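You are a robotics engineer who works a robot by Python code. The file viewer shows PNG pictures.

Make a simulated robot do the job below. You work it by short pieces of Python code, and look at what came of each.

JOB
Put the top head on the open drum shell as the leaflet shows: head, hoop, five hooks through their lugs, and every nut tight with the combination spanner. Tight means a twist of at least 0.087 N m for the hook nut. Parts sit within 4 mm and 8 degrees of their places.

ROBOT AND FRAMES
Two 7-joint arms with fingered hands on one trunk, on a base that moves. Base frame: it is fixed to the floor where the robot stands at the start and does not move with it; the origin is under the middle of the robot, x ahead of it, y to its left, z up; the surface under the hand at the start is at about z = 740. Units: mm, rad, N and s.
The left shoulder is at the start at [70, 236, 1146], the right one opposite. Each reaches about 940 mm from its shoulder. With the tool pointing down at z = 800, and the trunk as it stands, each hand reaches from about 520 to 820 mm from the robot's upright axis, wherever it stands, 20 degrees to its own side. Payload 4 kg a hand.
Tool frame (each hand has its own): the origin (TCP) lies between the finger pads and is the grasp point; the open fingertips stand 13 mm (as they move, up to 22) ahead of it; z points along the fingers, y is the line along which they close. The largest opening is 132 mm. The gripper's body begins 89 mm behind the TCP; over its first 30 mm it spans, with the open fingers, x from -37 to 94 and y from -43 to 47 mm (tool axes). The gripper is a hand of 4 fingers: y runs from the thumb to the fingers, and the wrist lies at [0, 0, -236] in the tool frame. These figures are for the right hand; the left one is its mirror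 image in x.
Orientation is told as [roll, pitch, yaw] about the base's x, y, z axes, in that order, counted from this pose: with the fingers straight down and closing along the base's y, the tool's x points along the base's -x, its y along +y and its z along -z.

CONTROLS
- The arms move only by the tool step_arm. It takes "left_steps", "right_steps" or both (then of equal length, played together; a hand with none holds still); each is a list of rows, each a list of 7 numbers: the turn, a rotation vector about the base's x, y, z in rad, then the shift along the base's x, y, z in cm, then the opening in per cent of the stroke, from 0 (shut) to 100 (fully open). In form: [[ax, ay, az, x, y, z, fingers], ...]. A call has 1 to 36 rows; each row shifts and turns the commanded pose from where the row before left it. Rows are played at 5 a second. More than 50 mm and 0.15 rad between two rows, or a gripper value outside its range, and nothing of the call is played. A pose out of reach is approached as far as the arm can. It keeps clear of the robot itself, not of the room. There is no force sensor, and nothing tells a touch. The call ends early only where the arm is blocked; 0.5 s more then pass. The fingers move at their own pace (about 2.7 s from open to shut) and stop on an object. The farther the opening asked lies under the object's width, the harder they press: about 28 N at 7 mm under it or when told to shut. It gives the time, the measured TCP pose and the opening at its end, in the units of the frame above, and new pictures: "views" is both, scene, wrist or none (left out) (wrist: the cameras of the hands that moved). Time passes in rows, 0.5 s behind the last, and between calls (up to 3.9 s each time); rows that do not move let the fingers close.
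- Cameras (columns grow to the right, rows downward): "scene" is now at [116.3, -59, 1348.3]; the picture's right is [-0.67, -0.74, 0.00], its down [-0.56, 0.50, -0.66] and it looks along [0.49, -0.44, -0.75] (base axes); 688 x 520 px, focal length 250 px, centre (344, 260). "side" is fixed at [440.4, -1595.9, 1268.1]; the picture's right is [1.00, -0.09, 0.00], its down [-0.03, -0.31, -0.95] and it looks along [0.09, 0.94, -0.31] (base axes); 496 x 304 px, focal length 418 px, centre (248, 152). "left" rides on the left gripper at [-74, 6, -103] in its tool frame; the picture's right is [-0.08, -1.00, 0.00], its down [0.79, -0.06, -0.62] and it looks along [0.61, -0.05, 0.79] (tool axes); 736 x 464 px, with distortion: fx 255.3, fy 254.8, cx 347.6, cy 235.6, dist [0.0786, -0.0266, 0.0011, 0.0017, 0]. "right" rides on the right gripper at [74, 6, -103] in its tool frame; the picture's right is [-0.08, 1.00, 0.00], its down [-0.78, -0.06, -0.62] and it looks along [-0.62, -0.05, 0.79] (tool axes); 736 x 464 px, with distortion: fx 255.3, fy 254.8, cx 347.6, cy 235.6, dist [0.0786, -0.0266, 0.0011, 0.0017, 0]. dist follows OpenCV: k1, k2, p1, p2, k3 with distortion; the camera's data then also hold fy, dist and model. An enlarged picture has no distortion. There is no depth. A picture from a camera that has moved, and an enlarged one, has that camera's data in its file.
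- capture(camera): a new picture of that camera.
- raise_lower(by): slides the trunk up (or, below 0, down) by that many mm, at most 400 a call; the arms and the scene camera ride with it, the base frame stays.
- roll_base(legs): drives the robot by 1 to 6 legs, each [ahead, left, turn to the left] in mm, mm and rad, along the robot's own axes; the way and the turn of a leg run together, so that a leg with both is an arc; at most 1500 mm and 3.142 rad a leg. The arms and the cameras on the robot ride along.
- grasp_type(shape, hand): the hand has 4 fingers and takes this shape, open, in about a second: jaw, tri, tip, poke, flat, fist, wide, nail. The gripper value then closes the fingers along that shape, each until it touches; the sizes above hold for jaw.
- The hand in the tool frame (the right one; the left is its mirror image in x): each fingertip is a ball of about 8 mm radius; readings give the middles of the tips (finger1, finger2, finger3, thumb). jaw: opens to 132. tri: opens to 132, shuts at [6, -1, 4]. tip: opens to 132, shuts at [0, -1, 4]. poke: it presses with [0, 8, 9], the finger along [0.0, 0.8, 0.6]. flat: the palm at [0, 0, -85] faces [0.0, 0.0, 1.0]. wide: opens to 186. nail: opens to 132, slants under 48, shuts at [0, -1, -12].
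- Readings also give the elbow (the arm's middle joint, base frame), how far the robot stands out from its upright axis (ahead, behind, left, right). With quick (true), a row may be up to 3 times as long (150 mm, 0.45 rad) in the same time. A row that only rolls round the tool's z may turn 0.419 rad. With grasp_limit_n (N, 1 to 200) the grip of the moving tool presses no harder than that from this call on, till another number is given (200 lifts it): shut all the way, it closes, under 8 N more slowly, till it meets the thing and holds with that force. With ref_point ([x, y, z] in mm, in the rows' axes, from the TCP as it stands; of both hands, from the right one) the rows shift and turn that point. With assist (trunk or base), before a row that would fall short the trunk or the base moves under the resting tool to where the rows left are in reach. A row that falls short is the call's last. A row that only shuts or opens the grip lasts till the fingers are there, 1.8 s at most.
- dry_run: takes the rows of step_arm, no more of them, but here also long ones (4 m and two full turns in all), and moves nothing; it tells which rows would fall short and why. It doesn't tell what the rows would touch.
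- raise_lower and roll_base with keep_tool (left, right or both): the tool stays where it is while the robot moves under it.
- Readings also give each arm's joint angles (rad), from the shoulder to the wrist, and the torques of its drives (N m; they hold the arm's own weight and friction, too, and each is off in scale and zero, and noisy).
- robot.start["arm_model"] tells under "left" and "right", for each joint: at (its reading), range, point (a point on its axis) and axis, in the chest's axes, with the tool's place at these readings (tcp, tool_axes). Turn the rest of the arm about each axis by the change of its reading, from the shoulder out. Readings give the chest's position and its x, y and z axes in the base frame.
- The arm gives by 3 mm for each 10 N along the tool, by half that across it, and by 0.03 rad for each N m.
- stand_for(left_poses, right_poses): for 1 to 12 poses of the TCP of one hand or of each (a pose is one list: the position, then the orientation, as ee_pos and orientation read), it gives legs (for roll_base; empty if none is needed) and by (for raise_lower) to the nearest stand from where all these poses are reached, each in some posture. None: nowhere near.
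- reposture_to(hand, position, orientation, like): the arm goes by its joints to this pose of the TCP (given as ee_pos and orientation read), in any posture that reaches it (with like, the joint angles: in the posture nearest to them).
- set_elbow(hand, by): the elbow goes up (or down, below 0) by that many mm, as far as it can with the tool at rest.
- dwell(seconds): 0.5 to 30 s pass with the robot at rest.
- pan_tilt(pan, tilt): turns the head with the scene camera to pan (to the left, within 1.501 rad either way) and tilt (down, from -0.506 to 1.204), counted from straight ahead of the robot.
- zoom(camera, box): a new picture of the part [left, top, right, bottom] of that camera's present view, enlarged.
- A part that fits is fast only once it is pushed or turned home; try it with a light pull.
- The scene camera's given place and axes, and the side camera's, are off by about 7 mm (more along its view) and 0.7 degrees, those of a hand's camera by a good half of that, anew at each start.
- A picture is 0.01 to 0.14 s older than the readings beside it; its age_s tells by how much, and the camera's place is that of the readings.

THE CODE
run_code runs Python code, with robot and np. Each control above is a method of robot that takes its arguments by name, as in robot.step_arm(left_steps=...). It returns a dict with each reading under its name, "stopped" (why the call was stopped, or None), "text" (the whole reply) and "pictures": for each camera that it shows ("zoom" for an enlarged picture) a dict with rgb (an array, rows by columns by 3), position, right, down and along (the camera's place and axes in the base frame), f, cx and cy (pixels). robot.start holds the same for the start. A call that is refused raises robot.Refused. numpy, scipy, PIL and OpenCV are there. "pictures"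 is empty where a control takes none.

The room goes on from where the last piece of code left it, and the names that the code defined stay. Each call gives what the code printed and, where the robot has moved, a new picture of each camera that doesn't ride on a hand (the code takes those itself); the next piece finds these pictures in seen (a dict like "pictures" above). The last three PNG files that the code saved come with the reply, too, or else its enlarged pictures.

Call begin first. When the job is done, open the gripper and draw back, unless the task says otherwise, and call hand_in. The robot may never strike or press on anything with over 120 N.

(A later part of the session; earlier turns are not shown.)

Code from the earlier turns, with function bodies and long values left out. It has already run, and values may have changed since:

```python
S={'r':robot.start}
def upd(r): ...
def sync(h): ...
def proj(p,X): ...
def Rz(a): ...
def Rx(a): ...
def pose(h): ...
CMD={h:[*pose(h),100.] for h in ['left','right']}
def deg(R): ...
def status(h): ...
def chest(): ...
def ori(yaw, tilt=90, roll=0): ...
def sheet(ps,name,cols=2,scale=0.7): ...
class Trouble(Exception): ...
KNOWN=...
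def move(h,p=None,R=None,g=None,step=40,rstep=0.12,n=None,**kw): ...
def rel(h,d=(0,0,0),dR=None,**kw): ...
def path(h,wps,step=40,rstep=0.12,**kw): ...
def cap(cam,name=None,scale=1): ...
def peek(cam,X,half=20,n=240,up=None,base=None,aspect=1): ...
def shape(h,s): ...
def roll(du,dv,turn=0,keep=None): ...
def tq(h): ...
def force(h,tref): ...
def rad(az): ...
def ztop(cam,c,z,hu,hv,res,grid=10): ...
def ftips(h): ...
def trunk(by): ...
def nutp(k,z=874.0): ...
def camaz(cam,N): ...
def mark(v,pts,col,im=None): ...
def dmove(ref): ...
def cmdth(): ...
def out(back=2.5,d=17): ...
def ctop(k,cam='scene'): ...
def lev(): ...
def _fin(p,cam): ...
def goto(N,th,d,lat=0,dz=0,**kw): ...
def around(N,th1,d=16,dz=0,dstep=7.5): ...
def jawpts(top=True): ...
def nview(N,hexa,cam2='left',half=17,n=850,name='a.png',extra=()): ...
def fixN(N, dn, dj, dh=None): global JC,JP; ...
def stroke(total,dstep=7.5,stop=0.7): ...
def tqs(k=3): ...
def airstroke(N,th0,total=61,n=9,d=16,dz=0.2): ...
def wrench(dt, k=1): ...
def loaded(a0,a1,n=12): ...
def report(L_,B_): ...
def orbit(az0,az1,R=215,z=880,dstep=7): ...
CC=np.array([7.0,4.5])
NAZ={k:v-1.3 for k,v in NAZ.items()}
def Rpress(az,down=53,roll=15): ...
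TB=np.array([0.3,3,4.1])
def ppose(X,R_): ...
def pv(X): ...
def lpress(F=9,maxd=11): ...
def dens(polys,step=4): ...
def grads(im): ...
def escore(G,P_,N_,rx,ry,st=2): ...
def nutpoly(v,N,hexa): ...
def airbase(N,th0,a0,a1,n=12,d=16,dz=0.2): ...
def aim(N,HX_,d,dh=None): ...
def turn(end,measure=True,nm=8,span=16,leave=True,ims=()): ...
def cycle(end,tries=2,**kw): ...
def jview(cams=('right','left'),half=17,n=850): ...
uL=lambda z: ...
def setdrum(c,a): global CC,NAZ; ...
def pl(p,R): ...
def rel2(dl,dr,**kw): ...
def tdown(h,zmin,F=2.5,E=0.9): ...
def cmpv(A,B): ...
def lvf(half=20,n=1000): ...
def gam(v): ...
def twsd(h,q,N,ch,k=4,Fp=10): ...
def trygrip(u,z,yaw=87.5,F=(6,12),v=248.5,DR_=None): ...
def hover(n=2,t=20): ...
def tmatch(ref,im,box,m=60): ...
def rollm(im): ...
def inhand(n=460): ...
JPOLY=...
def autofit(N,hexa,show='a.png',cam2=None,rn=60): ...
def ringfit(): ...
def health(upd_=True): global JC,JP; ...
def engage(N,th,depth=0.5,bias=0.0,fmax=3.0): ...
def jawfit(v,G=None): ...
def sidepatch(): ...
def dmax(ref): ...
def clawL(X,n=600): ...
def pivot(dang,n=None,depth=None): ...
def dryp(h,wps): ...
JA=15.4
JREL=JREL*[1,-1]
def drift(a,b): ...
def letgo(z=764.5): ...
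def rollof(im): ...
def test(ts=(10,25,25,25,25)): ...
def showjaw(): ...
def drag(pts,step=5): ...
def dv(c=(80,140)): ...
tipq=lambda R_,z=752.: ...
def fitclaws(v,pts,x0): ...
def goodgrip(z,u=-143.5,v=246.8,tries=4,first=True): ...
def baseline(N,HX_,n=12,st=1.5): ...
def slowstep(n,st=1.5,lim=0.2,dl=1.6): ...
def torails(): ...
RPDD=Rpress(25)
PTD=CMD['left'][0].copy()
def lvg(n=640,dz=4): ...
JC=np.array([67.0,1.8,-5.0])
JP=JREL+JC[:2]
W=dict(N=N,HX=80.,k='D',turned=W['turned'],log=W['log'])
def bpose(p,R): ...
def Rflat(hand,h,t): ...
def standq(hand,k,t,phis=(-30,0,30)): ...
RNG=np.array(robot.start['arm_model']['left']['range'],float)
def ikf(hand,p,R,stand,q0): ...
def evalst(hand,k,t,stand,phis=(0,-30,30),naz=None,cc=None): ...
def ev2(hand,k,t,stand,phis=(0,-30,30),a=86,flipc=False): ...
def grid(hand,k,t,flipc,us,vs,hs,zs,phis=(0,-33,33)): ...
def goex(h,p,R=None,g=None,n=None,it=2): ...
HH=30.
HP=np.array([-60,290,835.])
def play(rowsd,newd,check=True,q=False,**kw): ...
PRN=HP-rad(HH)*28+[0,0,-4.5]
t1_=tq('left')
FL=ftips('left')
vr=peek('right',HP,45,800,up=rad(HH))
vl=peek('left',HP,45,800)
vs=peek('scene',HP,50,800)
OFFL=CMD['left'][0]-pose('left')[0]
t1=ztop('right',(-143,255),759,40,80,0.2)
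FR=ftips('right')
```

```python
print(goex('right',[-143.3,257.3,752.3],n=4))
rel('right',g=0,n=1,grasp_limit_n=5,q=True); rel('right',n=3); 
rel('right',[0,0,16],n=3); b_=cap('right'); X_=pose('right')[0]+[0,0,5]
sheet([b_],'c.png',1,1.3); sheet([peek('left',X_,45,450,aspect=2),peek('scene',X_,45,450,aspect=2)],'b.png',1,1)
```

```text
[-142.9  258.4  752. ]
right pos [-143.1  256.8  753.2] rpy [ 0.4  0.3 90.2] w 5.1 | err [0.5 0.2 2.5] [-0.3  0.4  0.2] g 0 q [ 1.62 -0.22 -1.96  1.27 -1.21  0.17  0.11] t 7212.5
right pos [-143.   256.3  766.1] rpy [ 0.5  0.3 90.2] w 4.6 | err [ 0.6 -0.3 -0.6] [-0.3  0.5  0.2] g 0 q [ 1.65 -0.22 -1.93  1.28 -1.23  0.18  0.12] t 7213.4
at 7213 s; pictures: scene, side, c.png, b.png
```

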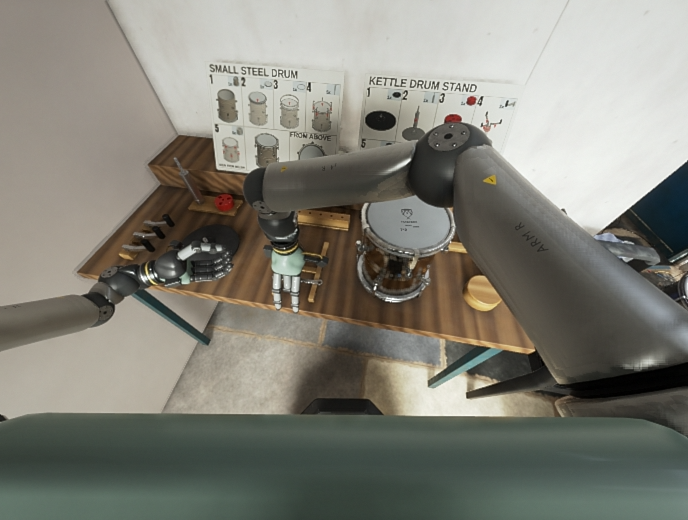

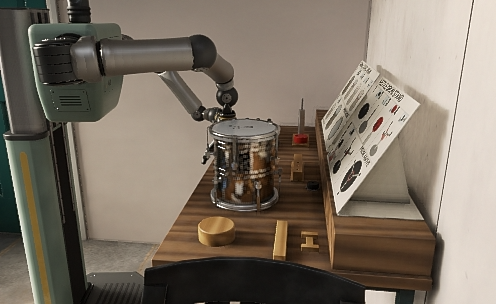

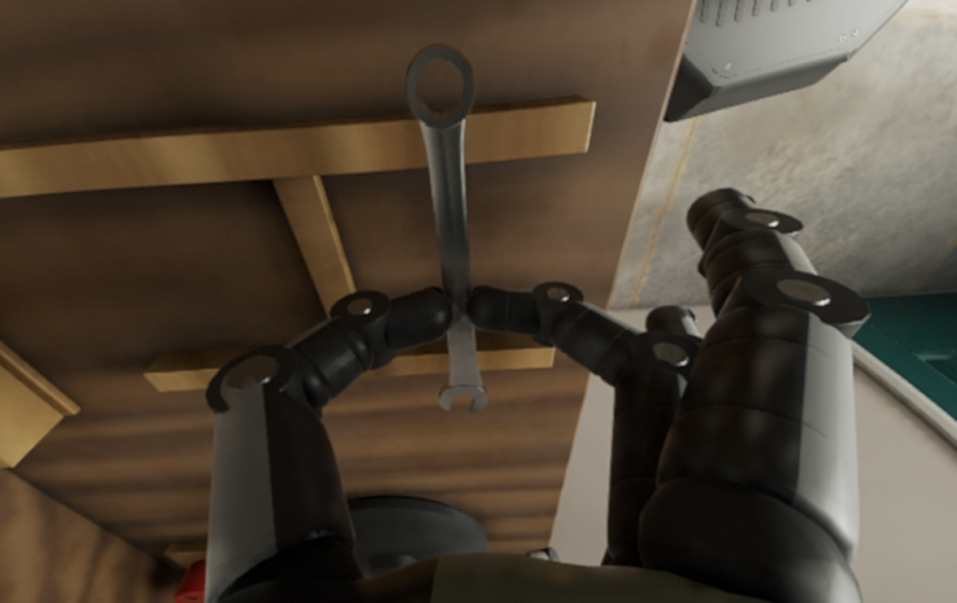

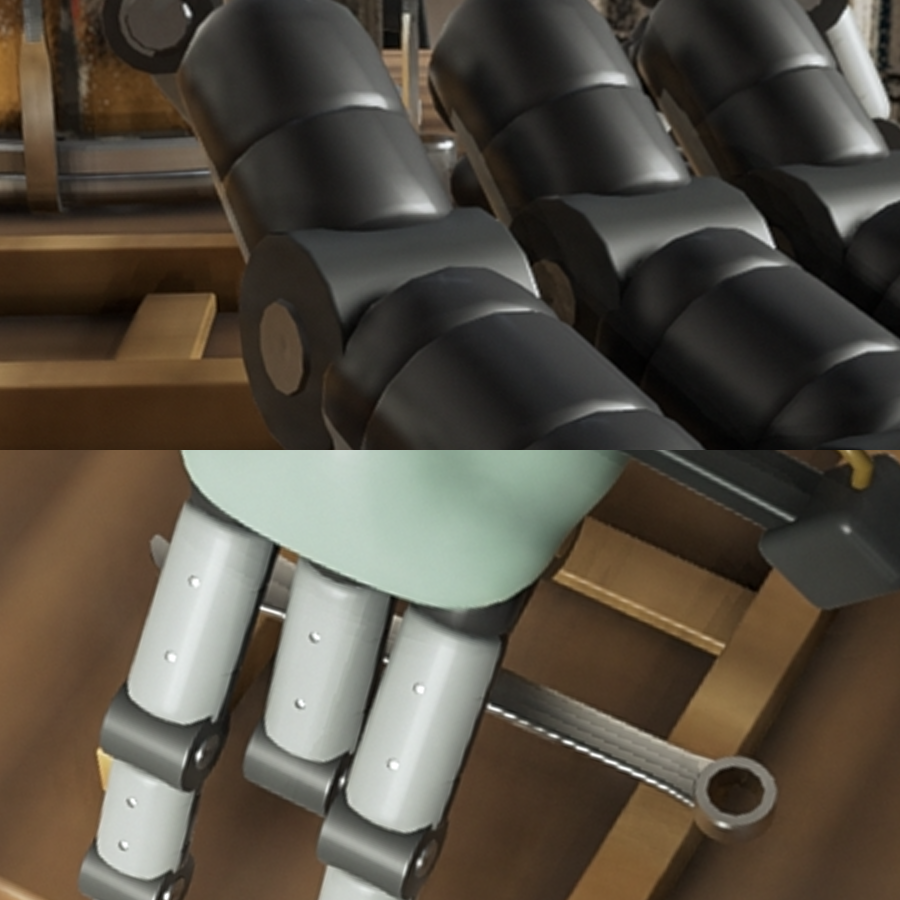

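```python
path('right',[([-135,260,795],ori(100,90,0),None,None),([-110,268,815],ori(160,90,0),None,None),(PRN+[1,-0.5,-1.5],ori(HH+180,90,0),None,None)],rstep=0.14)
path('left',[(HP+rad(HH+90)*50+OFFL,None,None,None),(HP+rad(HH+90)*4.0+OFFL,None,None,4)])
FL=ftips('left'); FR=ftips('right'); vr=peek('right',HP+rad(HH)*10,45,800,up=rad(HH)); vl=peek('left',HP,45,500,aspect=3)
print(FL.round(1))
sheet([mark(vr,np.r_[FL[:3]+[0,0,20]],(255,255,0),mark(vr,FL,(0,255,0)))],'c.png',1,1); sheet([mark(vl,[HP+rad(HH)*k_ for k_ in (-86,-50,-23,0,23,38)],(255,0,0))],'b.png',1,1)
```

```text
right pos [-83.2 276.1 828.6] rpy [   0.4   -0.1 -150.1] w 4.6 | err [ 0.1  0.6 -0.4] [-0.4 -0.1 -0.1] g 0 q [ 1.87 -0.33 -2.15  1.1  -1.07  0.55 -2.  ] t 7217.2
left pos [-62.7 292.6 833.9] rpy [-90.2   0.2  30. ] w 26.6 | err [-0.  -0.8 -3. ] [-0.2  0.1 -0. ] g 20 q [ 1.16  1.01 -2.03  1.56  0.65  0.69 -1.84] t 7219.1
[[-39.8 299.7 812.3]
 [-59.9 287.9 812.7]
 [-79.9 276.4 812.9]
 [-60.6 289.  857.2]]
at 7219 s; pictures: scene, side, c.png, b.png
```

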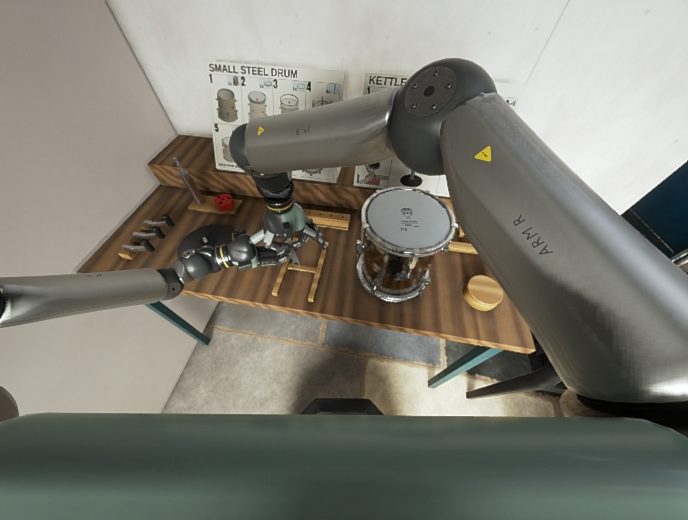

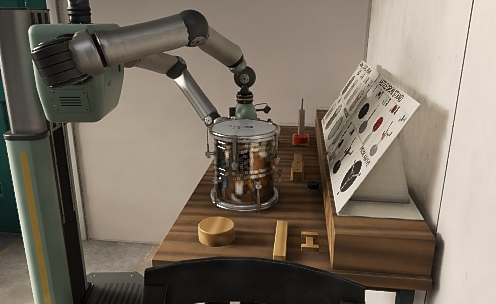

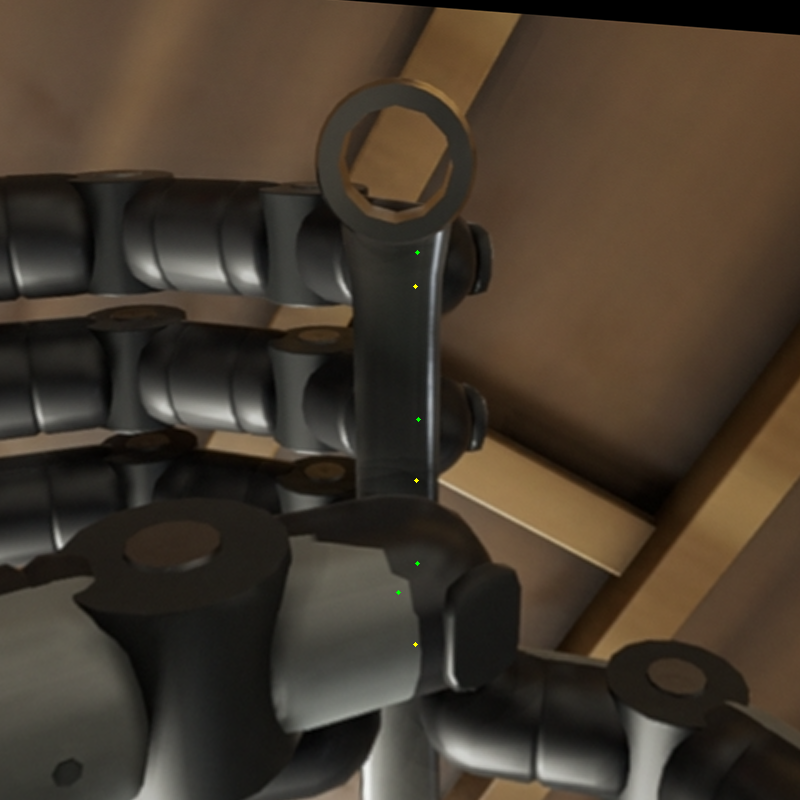

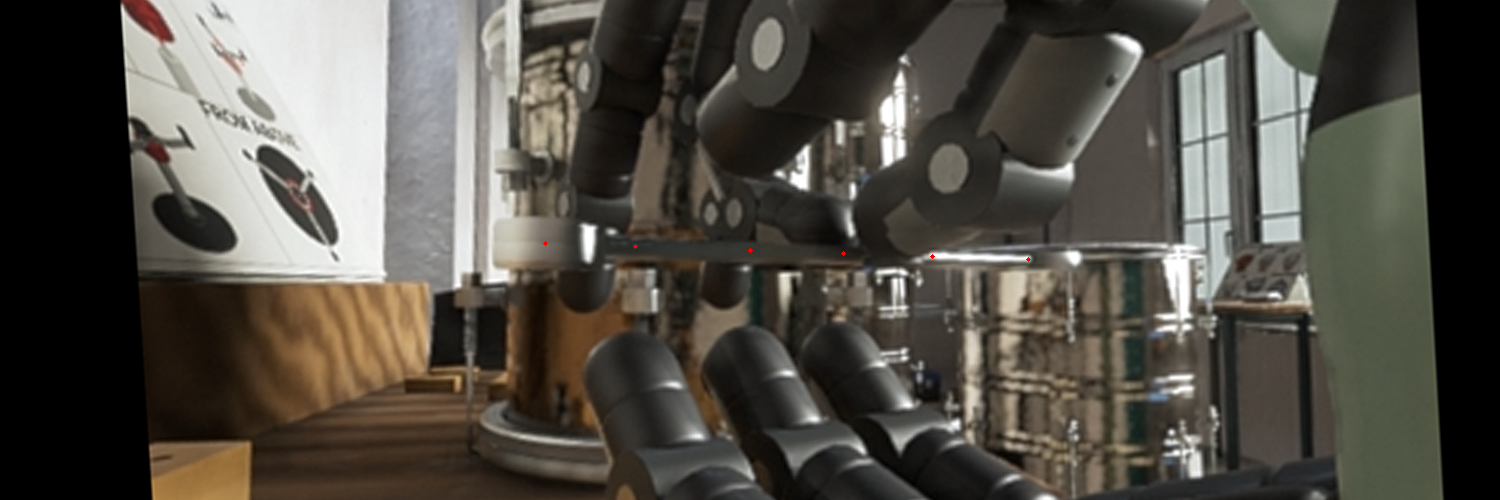

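```python
rel('left',rad(HH+90)*0.9,n=1,q=True)
rel('left',g=0,n=1,grasp_limit_n=10,q=True); rel('left',n=2)
a_=peek('right',HP+rad(HH)*10,45,600,up=rad(HH))
if S['r']['left_grip_width']<6:
    rel('right',g=14,n=1,q=True); rel('right',[0,0,0],n=1,q=True); rel('right',-rad(HH)*12+[0,0,25],n=3,q=True)
    rel('left',n=2,grasp_limit_n=24)
b_=peek('right',HP+rad(HH)*10,45,600,up=rad(HH)); vl=peek('left',HP,45,500,aspect=3)
print(np.array(S['r']['left_fingertips']))
sheet([a_,b_],'c.png',2,1); sheet([mark(vl,[HP+rad(HH)*k_ for k_ in (-86,-50,-23,0,23,38)],(255,0,0))],'b.png',1,1)
```

```text
left pos [-63.5 294.1 834.6] rpy [-90.1   0.1  30.1] w 0.2 | err [-0.4 -0.1 -2.3] [-0.1  0.1  0.1] g 0 q [ 1.16  1.01 -2.03  1.56  0.65  0.69 -1.84] t 7222.0
left pos [-63.5 294.2 834.4] rpy [-90.1   0.   30.2] w 0.2 | err [-0.4  0.  -2.5] [-0.1 -0.   0.2] g 0 q [ 1.15  1.01 -2.03  1.56  0.65  0.69 -1.84] t 7225.5
[[-22.6   7.5   6. ]
 [  0.3   7.7   5.2]
 [ 23.3   8.    4.9]
 [  0.4  -8.6   2.8]]
at 7226 s; pictures: scene, side, c.png, b.png
```

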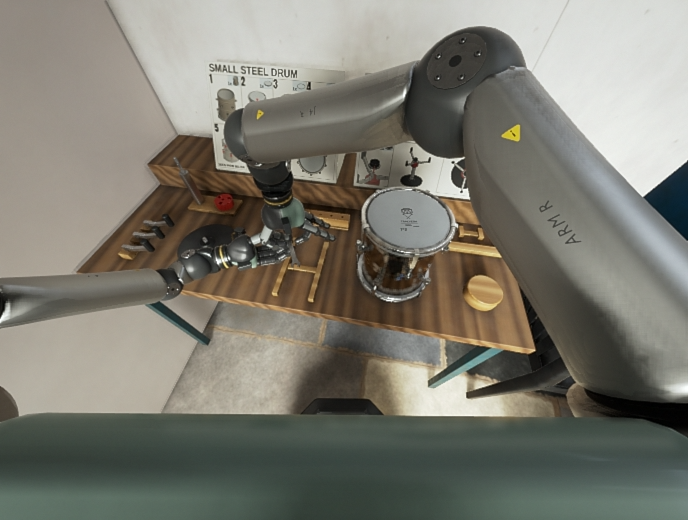

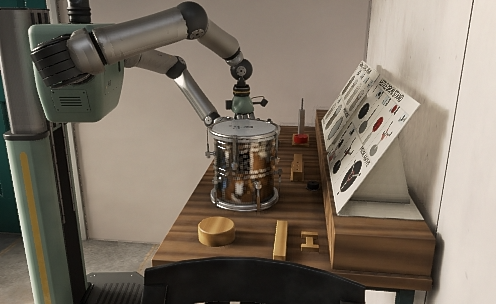

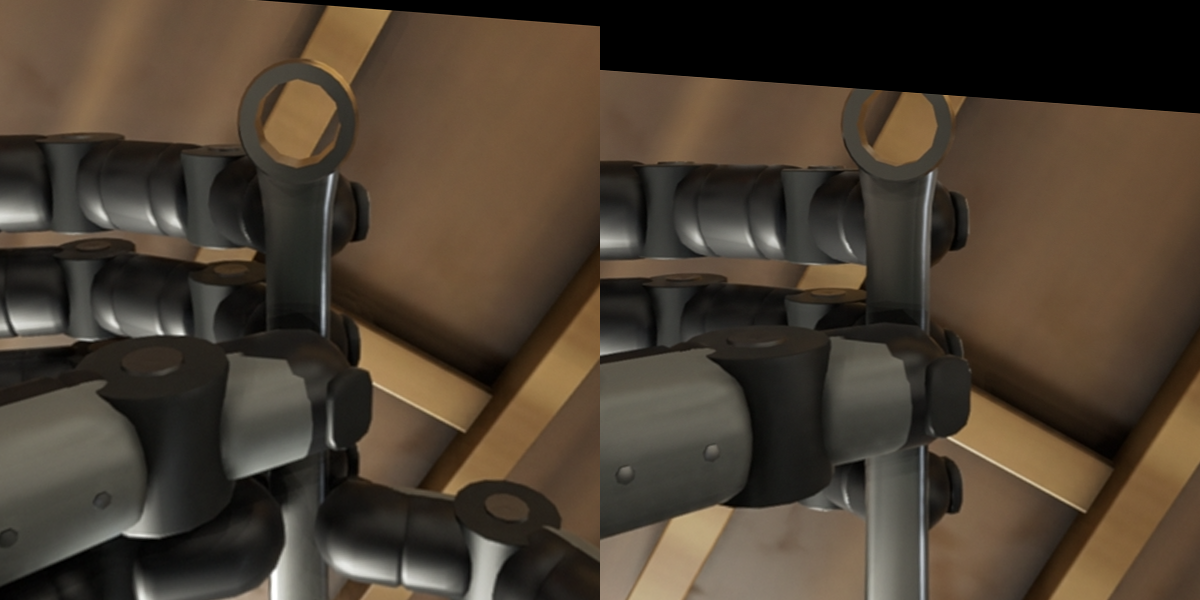

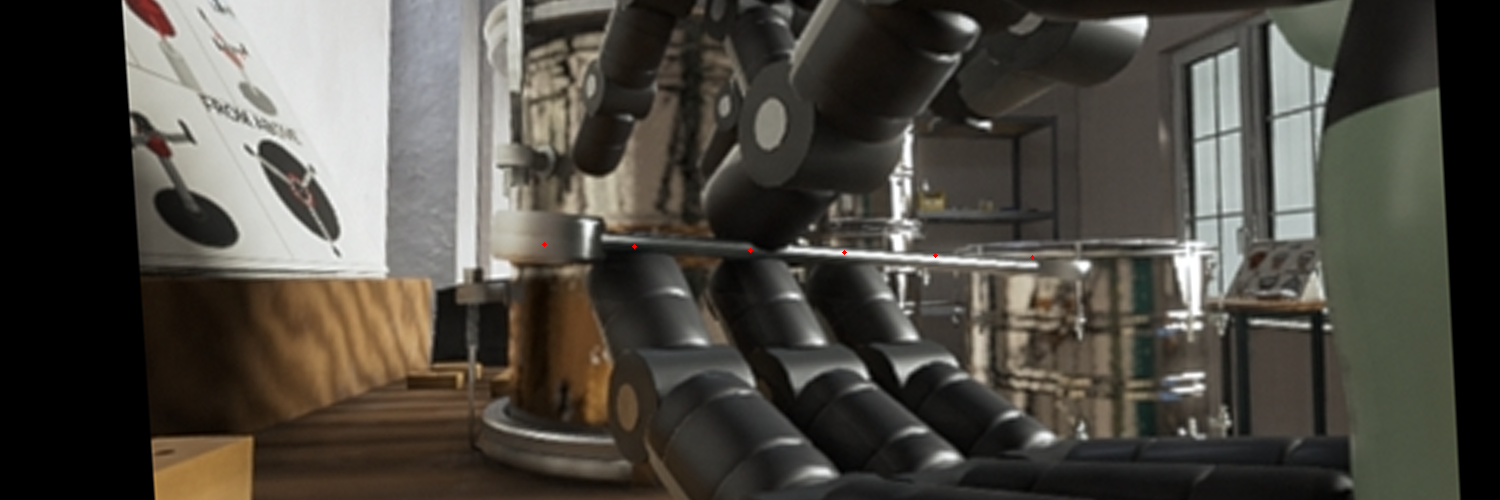

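```python
def jv(n=500):
    p_,R_=pose('left'); J_=p_+R_@np.array([85,1,4.5]); return peek('left',J_,12,n,aspect=2)
def rv(n=500):
    p_,R_=pose('left'); J_=p_+R_@np.array([-38,-1,4.5]); return peek('left',J_,12,n,aspect=2)
j0=jv(); r0=rv()
rel('right',[0,0,20],q=True)
p_,R_=pose('left'); Jg=p_+R_@np.array([85,1,4.5])
move('right',Jg-rad(HH)*70+[0,0,35]+rad(HH+90)*-6,ori(HH+180,90,0),g=60)
upd(robot.dwell(seconds=8))
j1=jv(); r1=rv()
sheet([j0,r0,j1,r1],'a.png',2,1)
vt=peek('right',Jg+rad(HH)*6,22,800,up=rad(HH)); vs=peek('scene',Jg+rad(HH)*6,22,800); sheet([mark(vt,[Jg],(255,0,0)),mark(vs,[Jg],(255,0,0))],'b.png',2,1)
print(np.array(S['r']['left_fingertips']))
print(JPOLY if len(str(JPOLY))<1500 else len(JPOLY), JP, JA, JC, JREL)
```

```text
right pos [-191.4  209.2  870.4] rpy [   0.3    0.2 -150.3] w 91.7 | err [0.6 1.7 1.5] [-0.2 -0.3 -0.3] g 60 q [ 1.99 -0.07 -1.92  1.74 -1.13  0.34 -1.66] t 7227.5
[[-23.1   7.6   5.3]
 [  0.1   6.8   5. ]
 [ 23.3   8.    4.9]
 [  0.4  -8.6   2.8]]
[[(338, 293), (300, 286), (250, 303), (200, 327), (155, 362), (124, 405), (115, 445)], [(343, 305), (343, 365), (290, 458)], [(335, 297), (264, 437)], [(588, 347), (606, 343), (635, 356), (660, 392), (678, 438)], [(512, 491), (586, 350)], [(682, 455), (675, 530)], [(290, 460), (330, 485), (380, 502), (450, 497), (512, 491)], [(185, 565), (250, 597), (320, 611), (390, 617), (450, 615), (520, 602)], [(148, 585), (155, 660)], [(545, 625), (536, 690)]] [[74.175 -1.962]
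 [70.875  8.628]
 [63.875 -4.642]
 [60.875  5.628]] 15.4 [66.375  1.568 -5.269] [[ 7.8  -3.53]
 [ 4.5   7.06]
 [-2.5  -6.21]
 [-5.5   4.06]]
at 7236 s; pictures: scene, side, a.png, b.png
```

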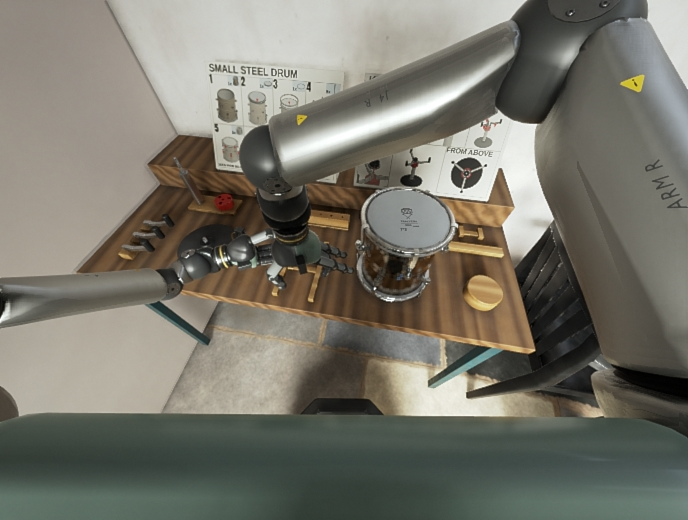

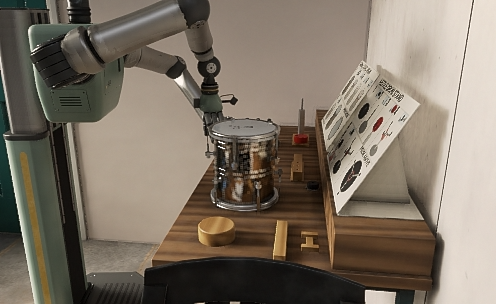

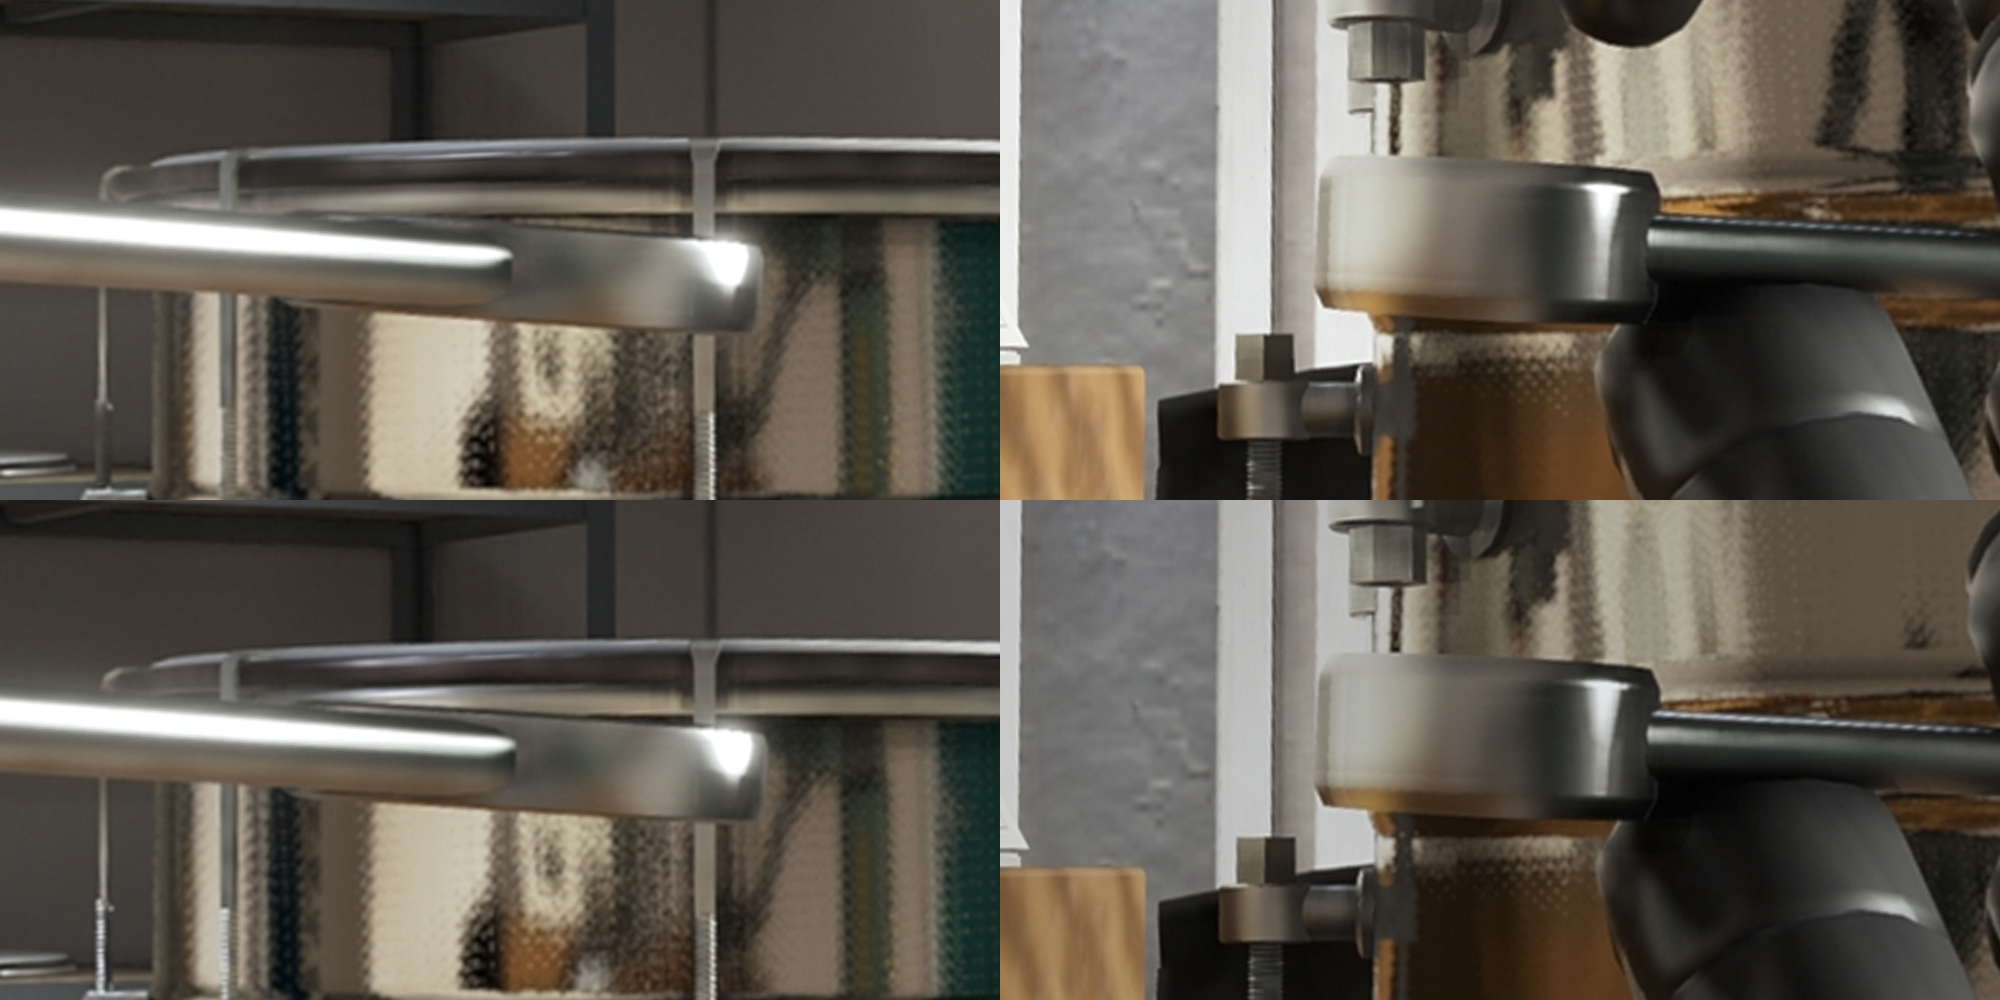

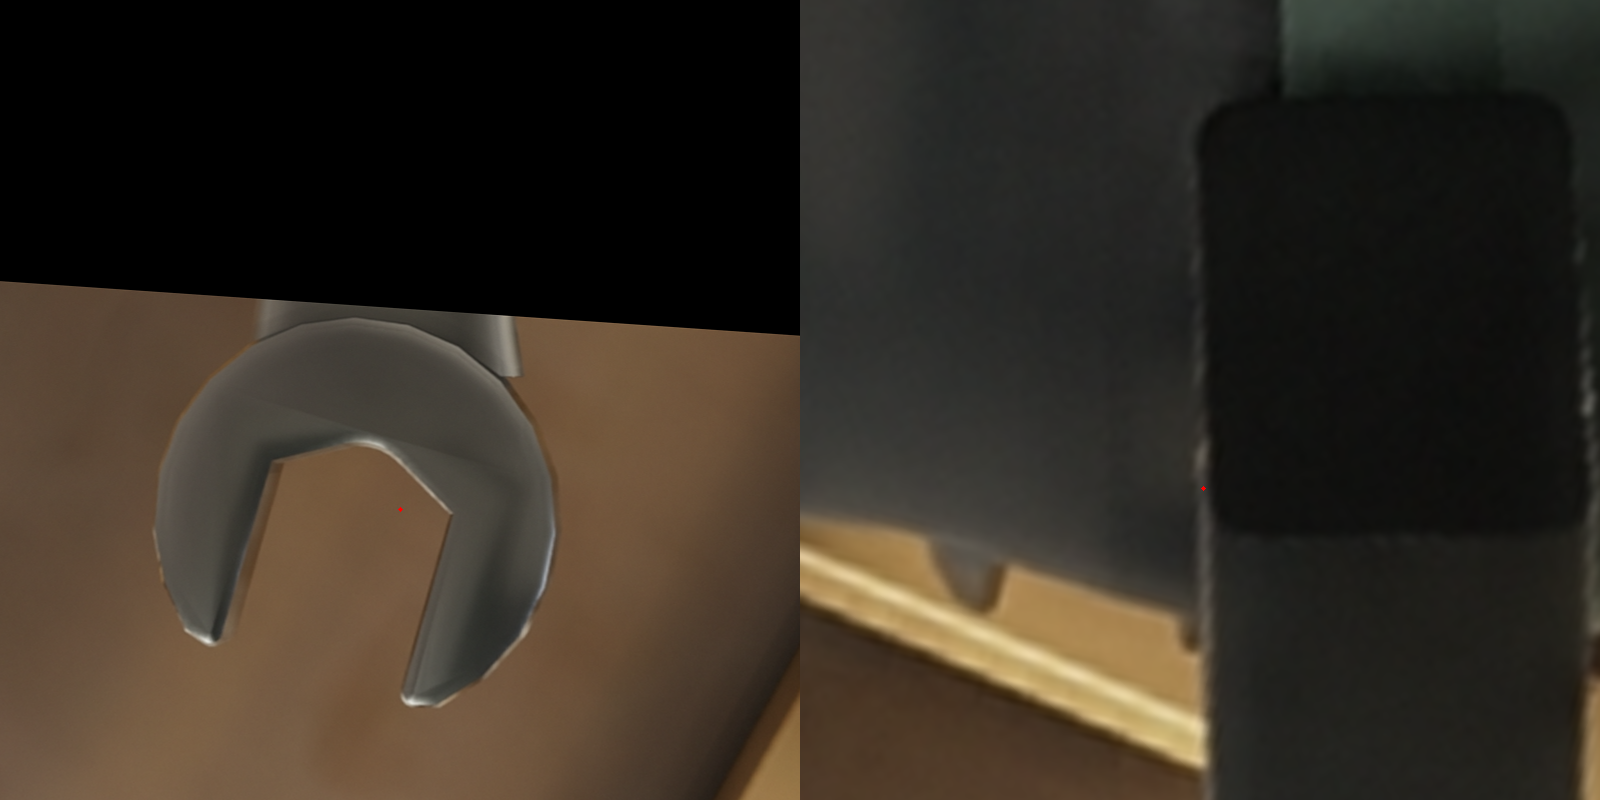

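```python
print(TB if 'TB' in globals() else None, PTD, deg(RPDD))
JLF=np.array([86.6,1.6,2.2]); JOFF=16.0
def mkRS(pitch=1.2,rl=3.5):
    eh=np.array([-1,-np.tan(np.radians(pitch)),0]); eh/=np.linalg.norm(eh); ew=np.array([0,np.tan(np.radians(rl)),-1.]); ew-=eh*(eh@ew); ew/=np.linalg.norm(ew); return np.c_[eh,ew,np.cross(eh,ew)]
RSF=mkRS(); FLIP=[False]
def fR(h): return Rz(h)@(Rx(180) if FLIP[0] else np.eye(3))@RSF.T
def fpose(J_,h): R_=fR(h); return np.array(J_,float)-R_@JLF,R_
def RpressR(az,down=53,roll=15):
    d=np.radians(down); z_=rad(az)*np.cos(d)+[0,0,-np.sin(d)]; x_=-(rad(az)*np.sin(d)+[0,0,np.cos(d)]); R_=np.c_[x_,np.cross(z_,x_),z_]
    for s in (1,-1):
        Rr=R_@Rz(s*roll)
        if Rr[2,1]<0: return Rr
def mg(hand,p,R_,st):
    best=(-9,None)
    for q7 in (0,2.,-2.):
        q,e_,el,wr=ikf(hand,np.array(p,float),R_,st,[1.2,0.7,-1.4,1.5,-0.1,0.2,q7])
        if e_<0.02:
            m=min(np.minimum(q-RNG[:,0],RNG[:,1]-q)[[0,1,2,4,5,6]].min(),q[3]-0.5,2.45-q[3])
            if m>best[0]: best=(round(float(m),2),q.round(2))
    return best
CD=np.r_[CC,964.4]+rad(NAZ['D'])*99
for st in [(-600,-50,0,1100),(-560,-40,0,1100),(-560,-20,10,1100),(-593,0,10,1100),(-560,-40,0,1150),(-540,-60,10,1130)]:
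    print(st,ev2('left','D',90,st,(0,-28,36))[0],[mg('right',CD+[0,0,10],RpressR(a_),st) for a_ in (125,140)])
```

```text
[0.3 3.  4.1] [ 18.458  68.904 976.6  ] [ -11.036   35.543 -173.547]
(-600, -50, 0, 1100) 0.37 [(0.2, array([ 1.96, -0.14, -2.31,  0.7 , -0.42,  1.44, -0.77])), (-0.02, array([ 1.86, -0.23, -2.43,  0.48,  0.02,  1.69, -0.59]))]
(-560, -40, 0, 1100) 0.26 [(0.39, array([ 2.02, -0.01, -2.14,  0.98, -0.7 ,  1.25, -0.94])), (0.19, array([ 2.  , -0.15, -2.37,  0.79, -0.32,  1.54, -0.88]))]
(-560, -20, 10, 1100) 0.38 [(0.51, array([ 2.04,  0.33, -2.06,  1.25, -0.89,  1.07, -1.03])), (0.29, array([ 2.07,  0.13, -2.28,  1.03, -0.89,  1.37, -1.33]))]
(-593, 0, 10, 1100) 0.49 [(0.44, array([ 2.03,  0.27, -2.12,  1.06, -0.99,  1.18, -1.2 ])), (0.13, array([ 2.06,  0.1 , -2.43,  0.91, -0.68,  1.51, -1.25]))]
(-560, -40, 0, 1150) 0.37 [(0.39, array([ 1.93, -0.01, -2.12,  0.99, -0.74,  1.16, -1.01])), (0.19, array([ 1.93, -0.17, -2.37,  0.79, -0.45,  1.47, -1.03]))]
(-540, -60, 10, 1130) 0.38 [(0.59, array([ 1.97,  0.3 , -1.98,  1.29, -0.87,  0.96, -0.96])), (0.41, array([ 1.99,  0.11, -2.15,  1.05, -0.93,  1.24, -1.3 ]))]
at 7236 s; pictures: none, as the robot has not moved
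```

```python
path('right',[([-200,190,960],ori(190,90,0),None,None),([-190,120,1070],ori(150,90,0),None,None),([-60,-100,1100],ori(125,90,0),None,None)],rstep=0.15,q=True)
shape('right','poke')
rel('left',[0,20,70],q=True)
roll(33,-68); trunk(1130-chest()[0][2])
move('right',[60,-20,1050],RpressR(128))
ND=nutp('D',874.3); HXD=20.
def fgo(N,hx,d,lat=0,dz=0,n=None,**kw):
    sg=-1 if FLIP[0] else 1
    return move('left',*fpose(np.array(N)+rad(hx)*d+rad(hx+90)*lat+[0,0,dz],hx+sg*JOFF),n=n,q=True,**kw)
move('left',*fpose(ND+[20,110,0],36),q=True); fgo(ND,HXD,45); fgo(ND,HXD,28,n=2); status('left')
def fjaw():
    p_,R_=pose('left'); return p_+R_@JLF
def two(N,half=16,n=520):
    c_=np.array(N)+0.35*(fjaw()-N)
    return [peek(c,c_,half,n,aspect=1.8) for c in ('left','right')]
vl,vr=two(ND,22); sheet([mark(v_,[ND,fjaw()],(255,0,0),gam(v_)) for v_ in (vl,vr)],'a.png',2,1); print(ND,fjaw())
```

```text
base (array([-560.843,  -16.723]), np.float64(9.998113525032865))
left pos [-29.  245.8 904.5] rpy [-90.1   0.1  29.9] w 0.2 | err [0. 0. 0.] [0. 0. 0.] g 0 q [ 1.3   1.14 -2.02  1.7   0.52  0.69 -1.82] t 7243.9
right pos [ -26.4 -168.4 1101.4] rpy [  0.2   0.2 124.8] w 0.0 | err [0. 0. 0.] [0. 0. 0.] g 100 q [ 2.64  0.53 -2.34  1.78 -1.32  0.82 -1.02] t 7243.9
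left pos [-30.5 245.6 879.6] rpy [-90.1   0.   29.9] w 0.2 | err [0. 0. 0.] [0. 0. 0.] g 0 q [ 1.3   1.14 -2.02  1.7   0.52  0.69 -1.82] t 7245.0
right pos [ -28.  -168.  1076.2] rpy [  0.2   0.3 124.8] w 0.0 | err [0. 0. 0.] [0. 0. 0.] g 100 q [ 2.64  0.53 -2.34  1.78 -1.32  0.82 -1.02] t 7245.0
chest [-559.504  -17.65  1130.4  ]
right pos [  60.3  -20.6 1049.1] rpy [-11.2 -35.5 146.8] w 0.0 | err [ 0.3 -0.6 -0.9] [ 0.1 -0.1  0.2] g 100 q [ 2.18  0.3  -2.35  1.06 -0.98  1.4  -1.35] t 7246.9
left pos [122.2 141.1 874.8] rpy [-86.6   1.3  36.2] w 0.2 | err [-0.1 -0.2  0.6] [-0.1  0.   0.2] g 0 q [ 1.3   0.72 -1.9   1.4   0.42  0.42 -1.71] t 7250.2
[ 27.144  79.02  874.3  ] [ 53.548  88.188 874.977]
at 7250 s; pictures: scene, side, a.png
```

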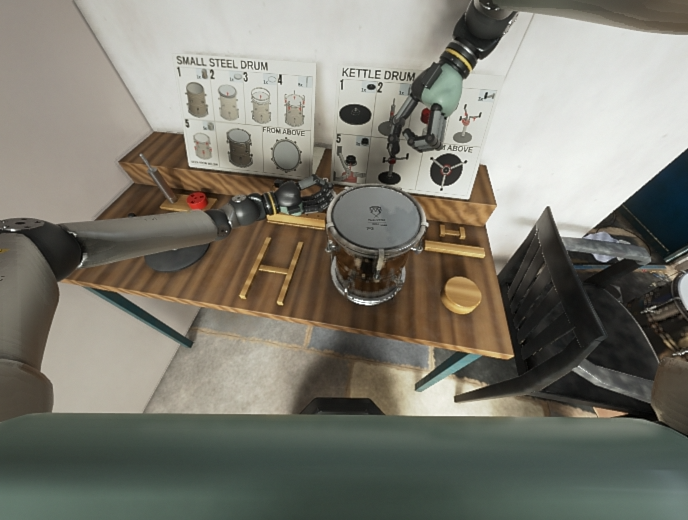

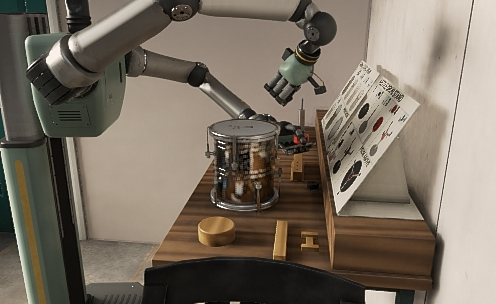

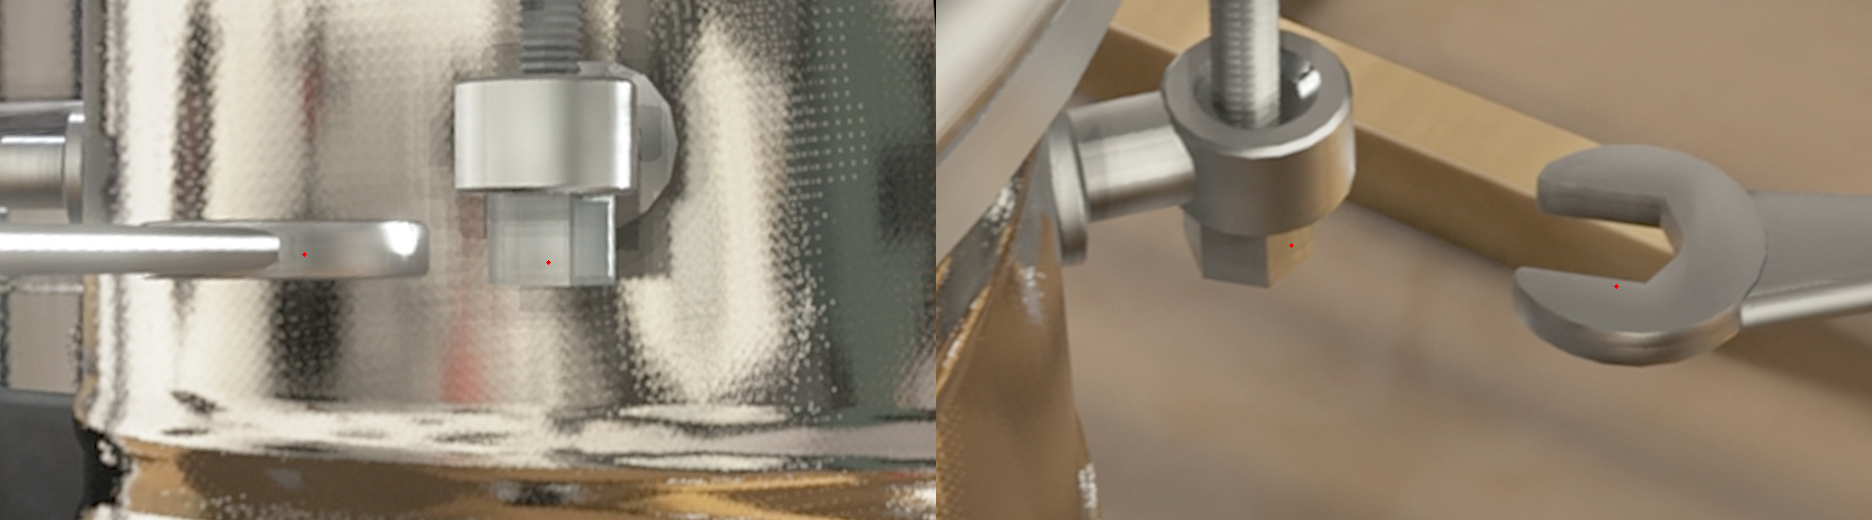

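```python
RPR=RpressR(128); TBR=TB*[-1,1,1]
print(np.array(S['r']['right_fingertips']))
def rthumb(X,R_=None,n=None): 
    R_=CMD['right'][1] if R_ is None else R_; return move('right',np.array(X,float)-R_@TBR,R_,n=n,q=True)
rthumb(CD+[5,-5,45],RPR); rthumb(CD+[0,0,19],n=3); status('right'); FR=ftips('right'); print(FR.round(1))
def cv3(X,half=20,n=600):
    FR=ftips('right'); return [mark(v_,[X],(255,0,0),mark(v_,FR,(0,255,0),gam(v_))) for v_ in [peek(c,X+[0,0,8],half,n) for c in ('side','scene','right')]]
sheet(cv3(CD),'a.png',3,1)
```

```text
[[ 23.   11.6 -33.1]
 [  0.1  10.3 -32.5]
 [-22.6  10.4 -32.7]
 [  0.3   0.3   4. ]]
right pos [ 27.   72.9 986.8] rpy [-11.1 -35.5 146.8] w 0.0 | err [ 1.2 -1.  -0.2] [ 0.  -0.1  0.2] g 100 q [ 2.    0.29 -2.04  1.18 -0.98  1.09 -1.17] t 7252.5
[[  47.6   38.2  998.1]
 [  32.6   49.6 1011.1]
 [  17.2   59.6 1024.4]
 [  25.5   74.4  983.4]]
at 7252 s; pictures: scene, side, a.png
```

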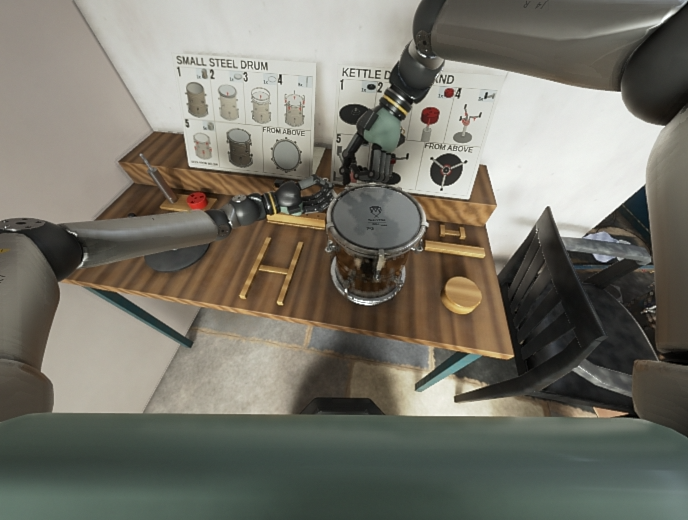

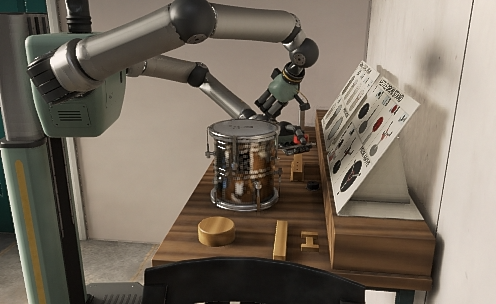

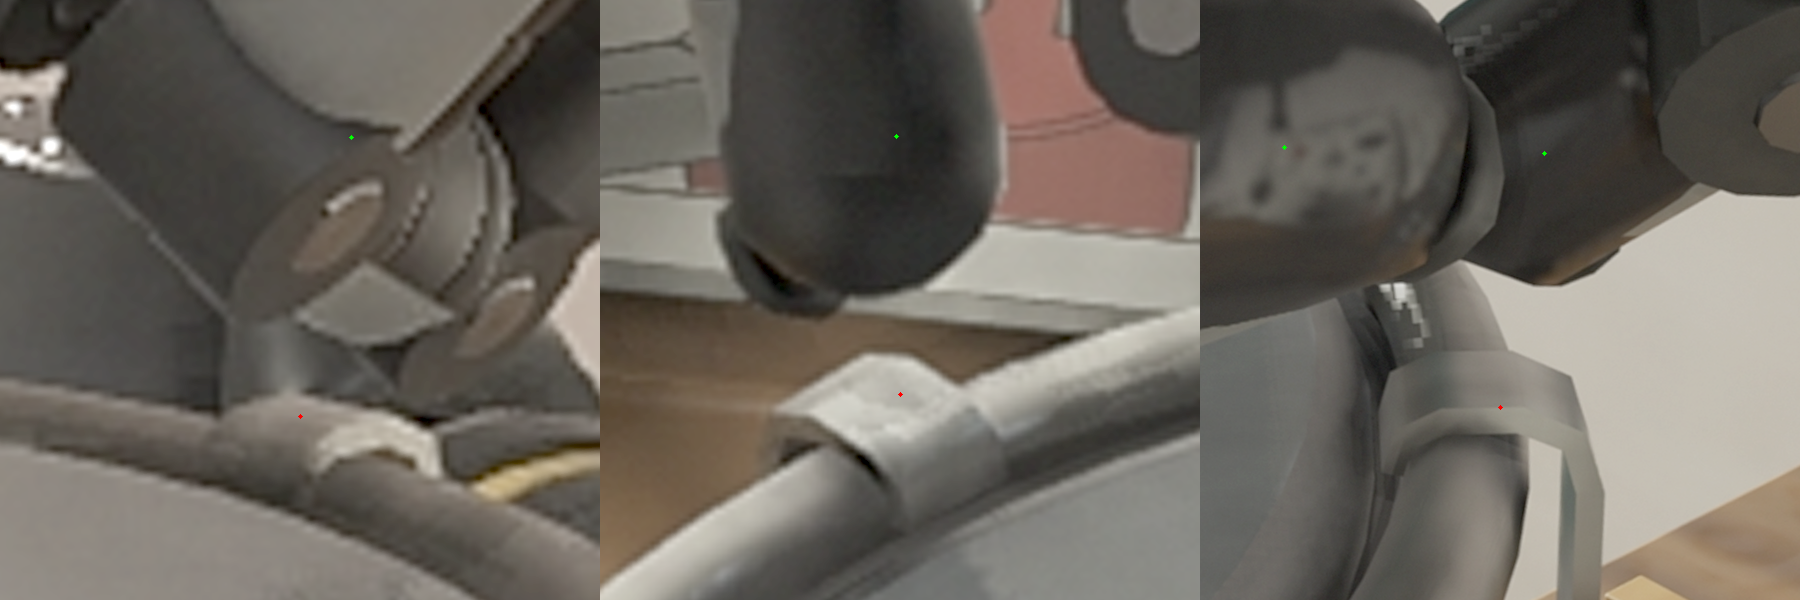

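```python
rel('right',[-4.1,-1.5,-2],n=2,q=True)
ND=np.array([27.3,79.2,875.5]); fgo(ND,HXD,14,n=3)
def gridv(v_,st=40):
    im=gam(v_).copy(); return im
def show2(N,half=12,n=540,name='a.png',extra=None):
    vs=two(N,half,n); W['v']=vs; sheet([mark(v_,[N],(0,255,0),mark(v_,[fjaw()],(255,0,0),gam(v_))) for v_ in vs],name,2,1)
    print('px N,J',[proj(v_,np.array([N,fjaw()])).round(0).tolist() for v_ in vs],'ppm',vs[0]['ppm'],'jaw',fjaw().round(1),'cam az',[round(camaz(c,N),1) for c in ('left','right')])
show2(ND); sheet([ctop('D')]+cv3(CD,20,560)[1:],'b.png',3,1)
```

```text
px N,J [[[571.0, 278.0], [319.0, 253.0]], [[373.0, 244.0], [698.0, 318.0]]] ppm 22.5 jaw [ 41.6  84.4 876.6] cam az [np.float64(65.5), np.float64(311.9)]
at 7255 s; pictures: scene, side, a.png, b.png
```

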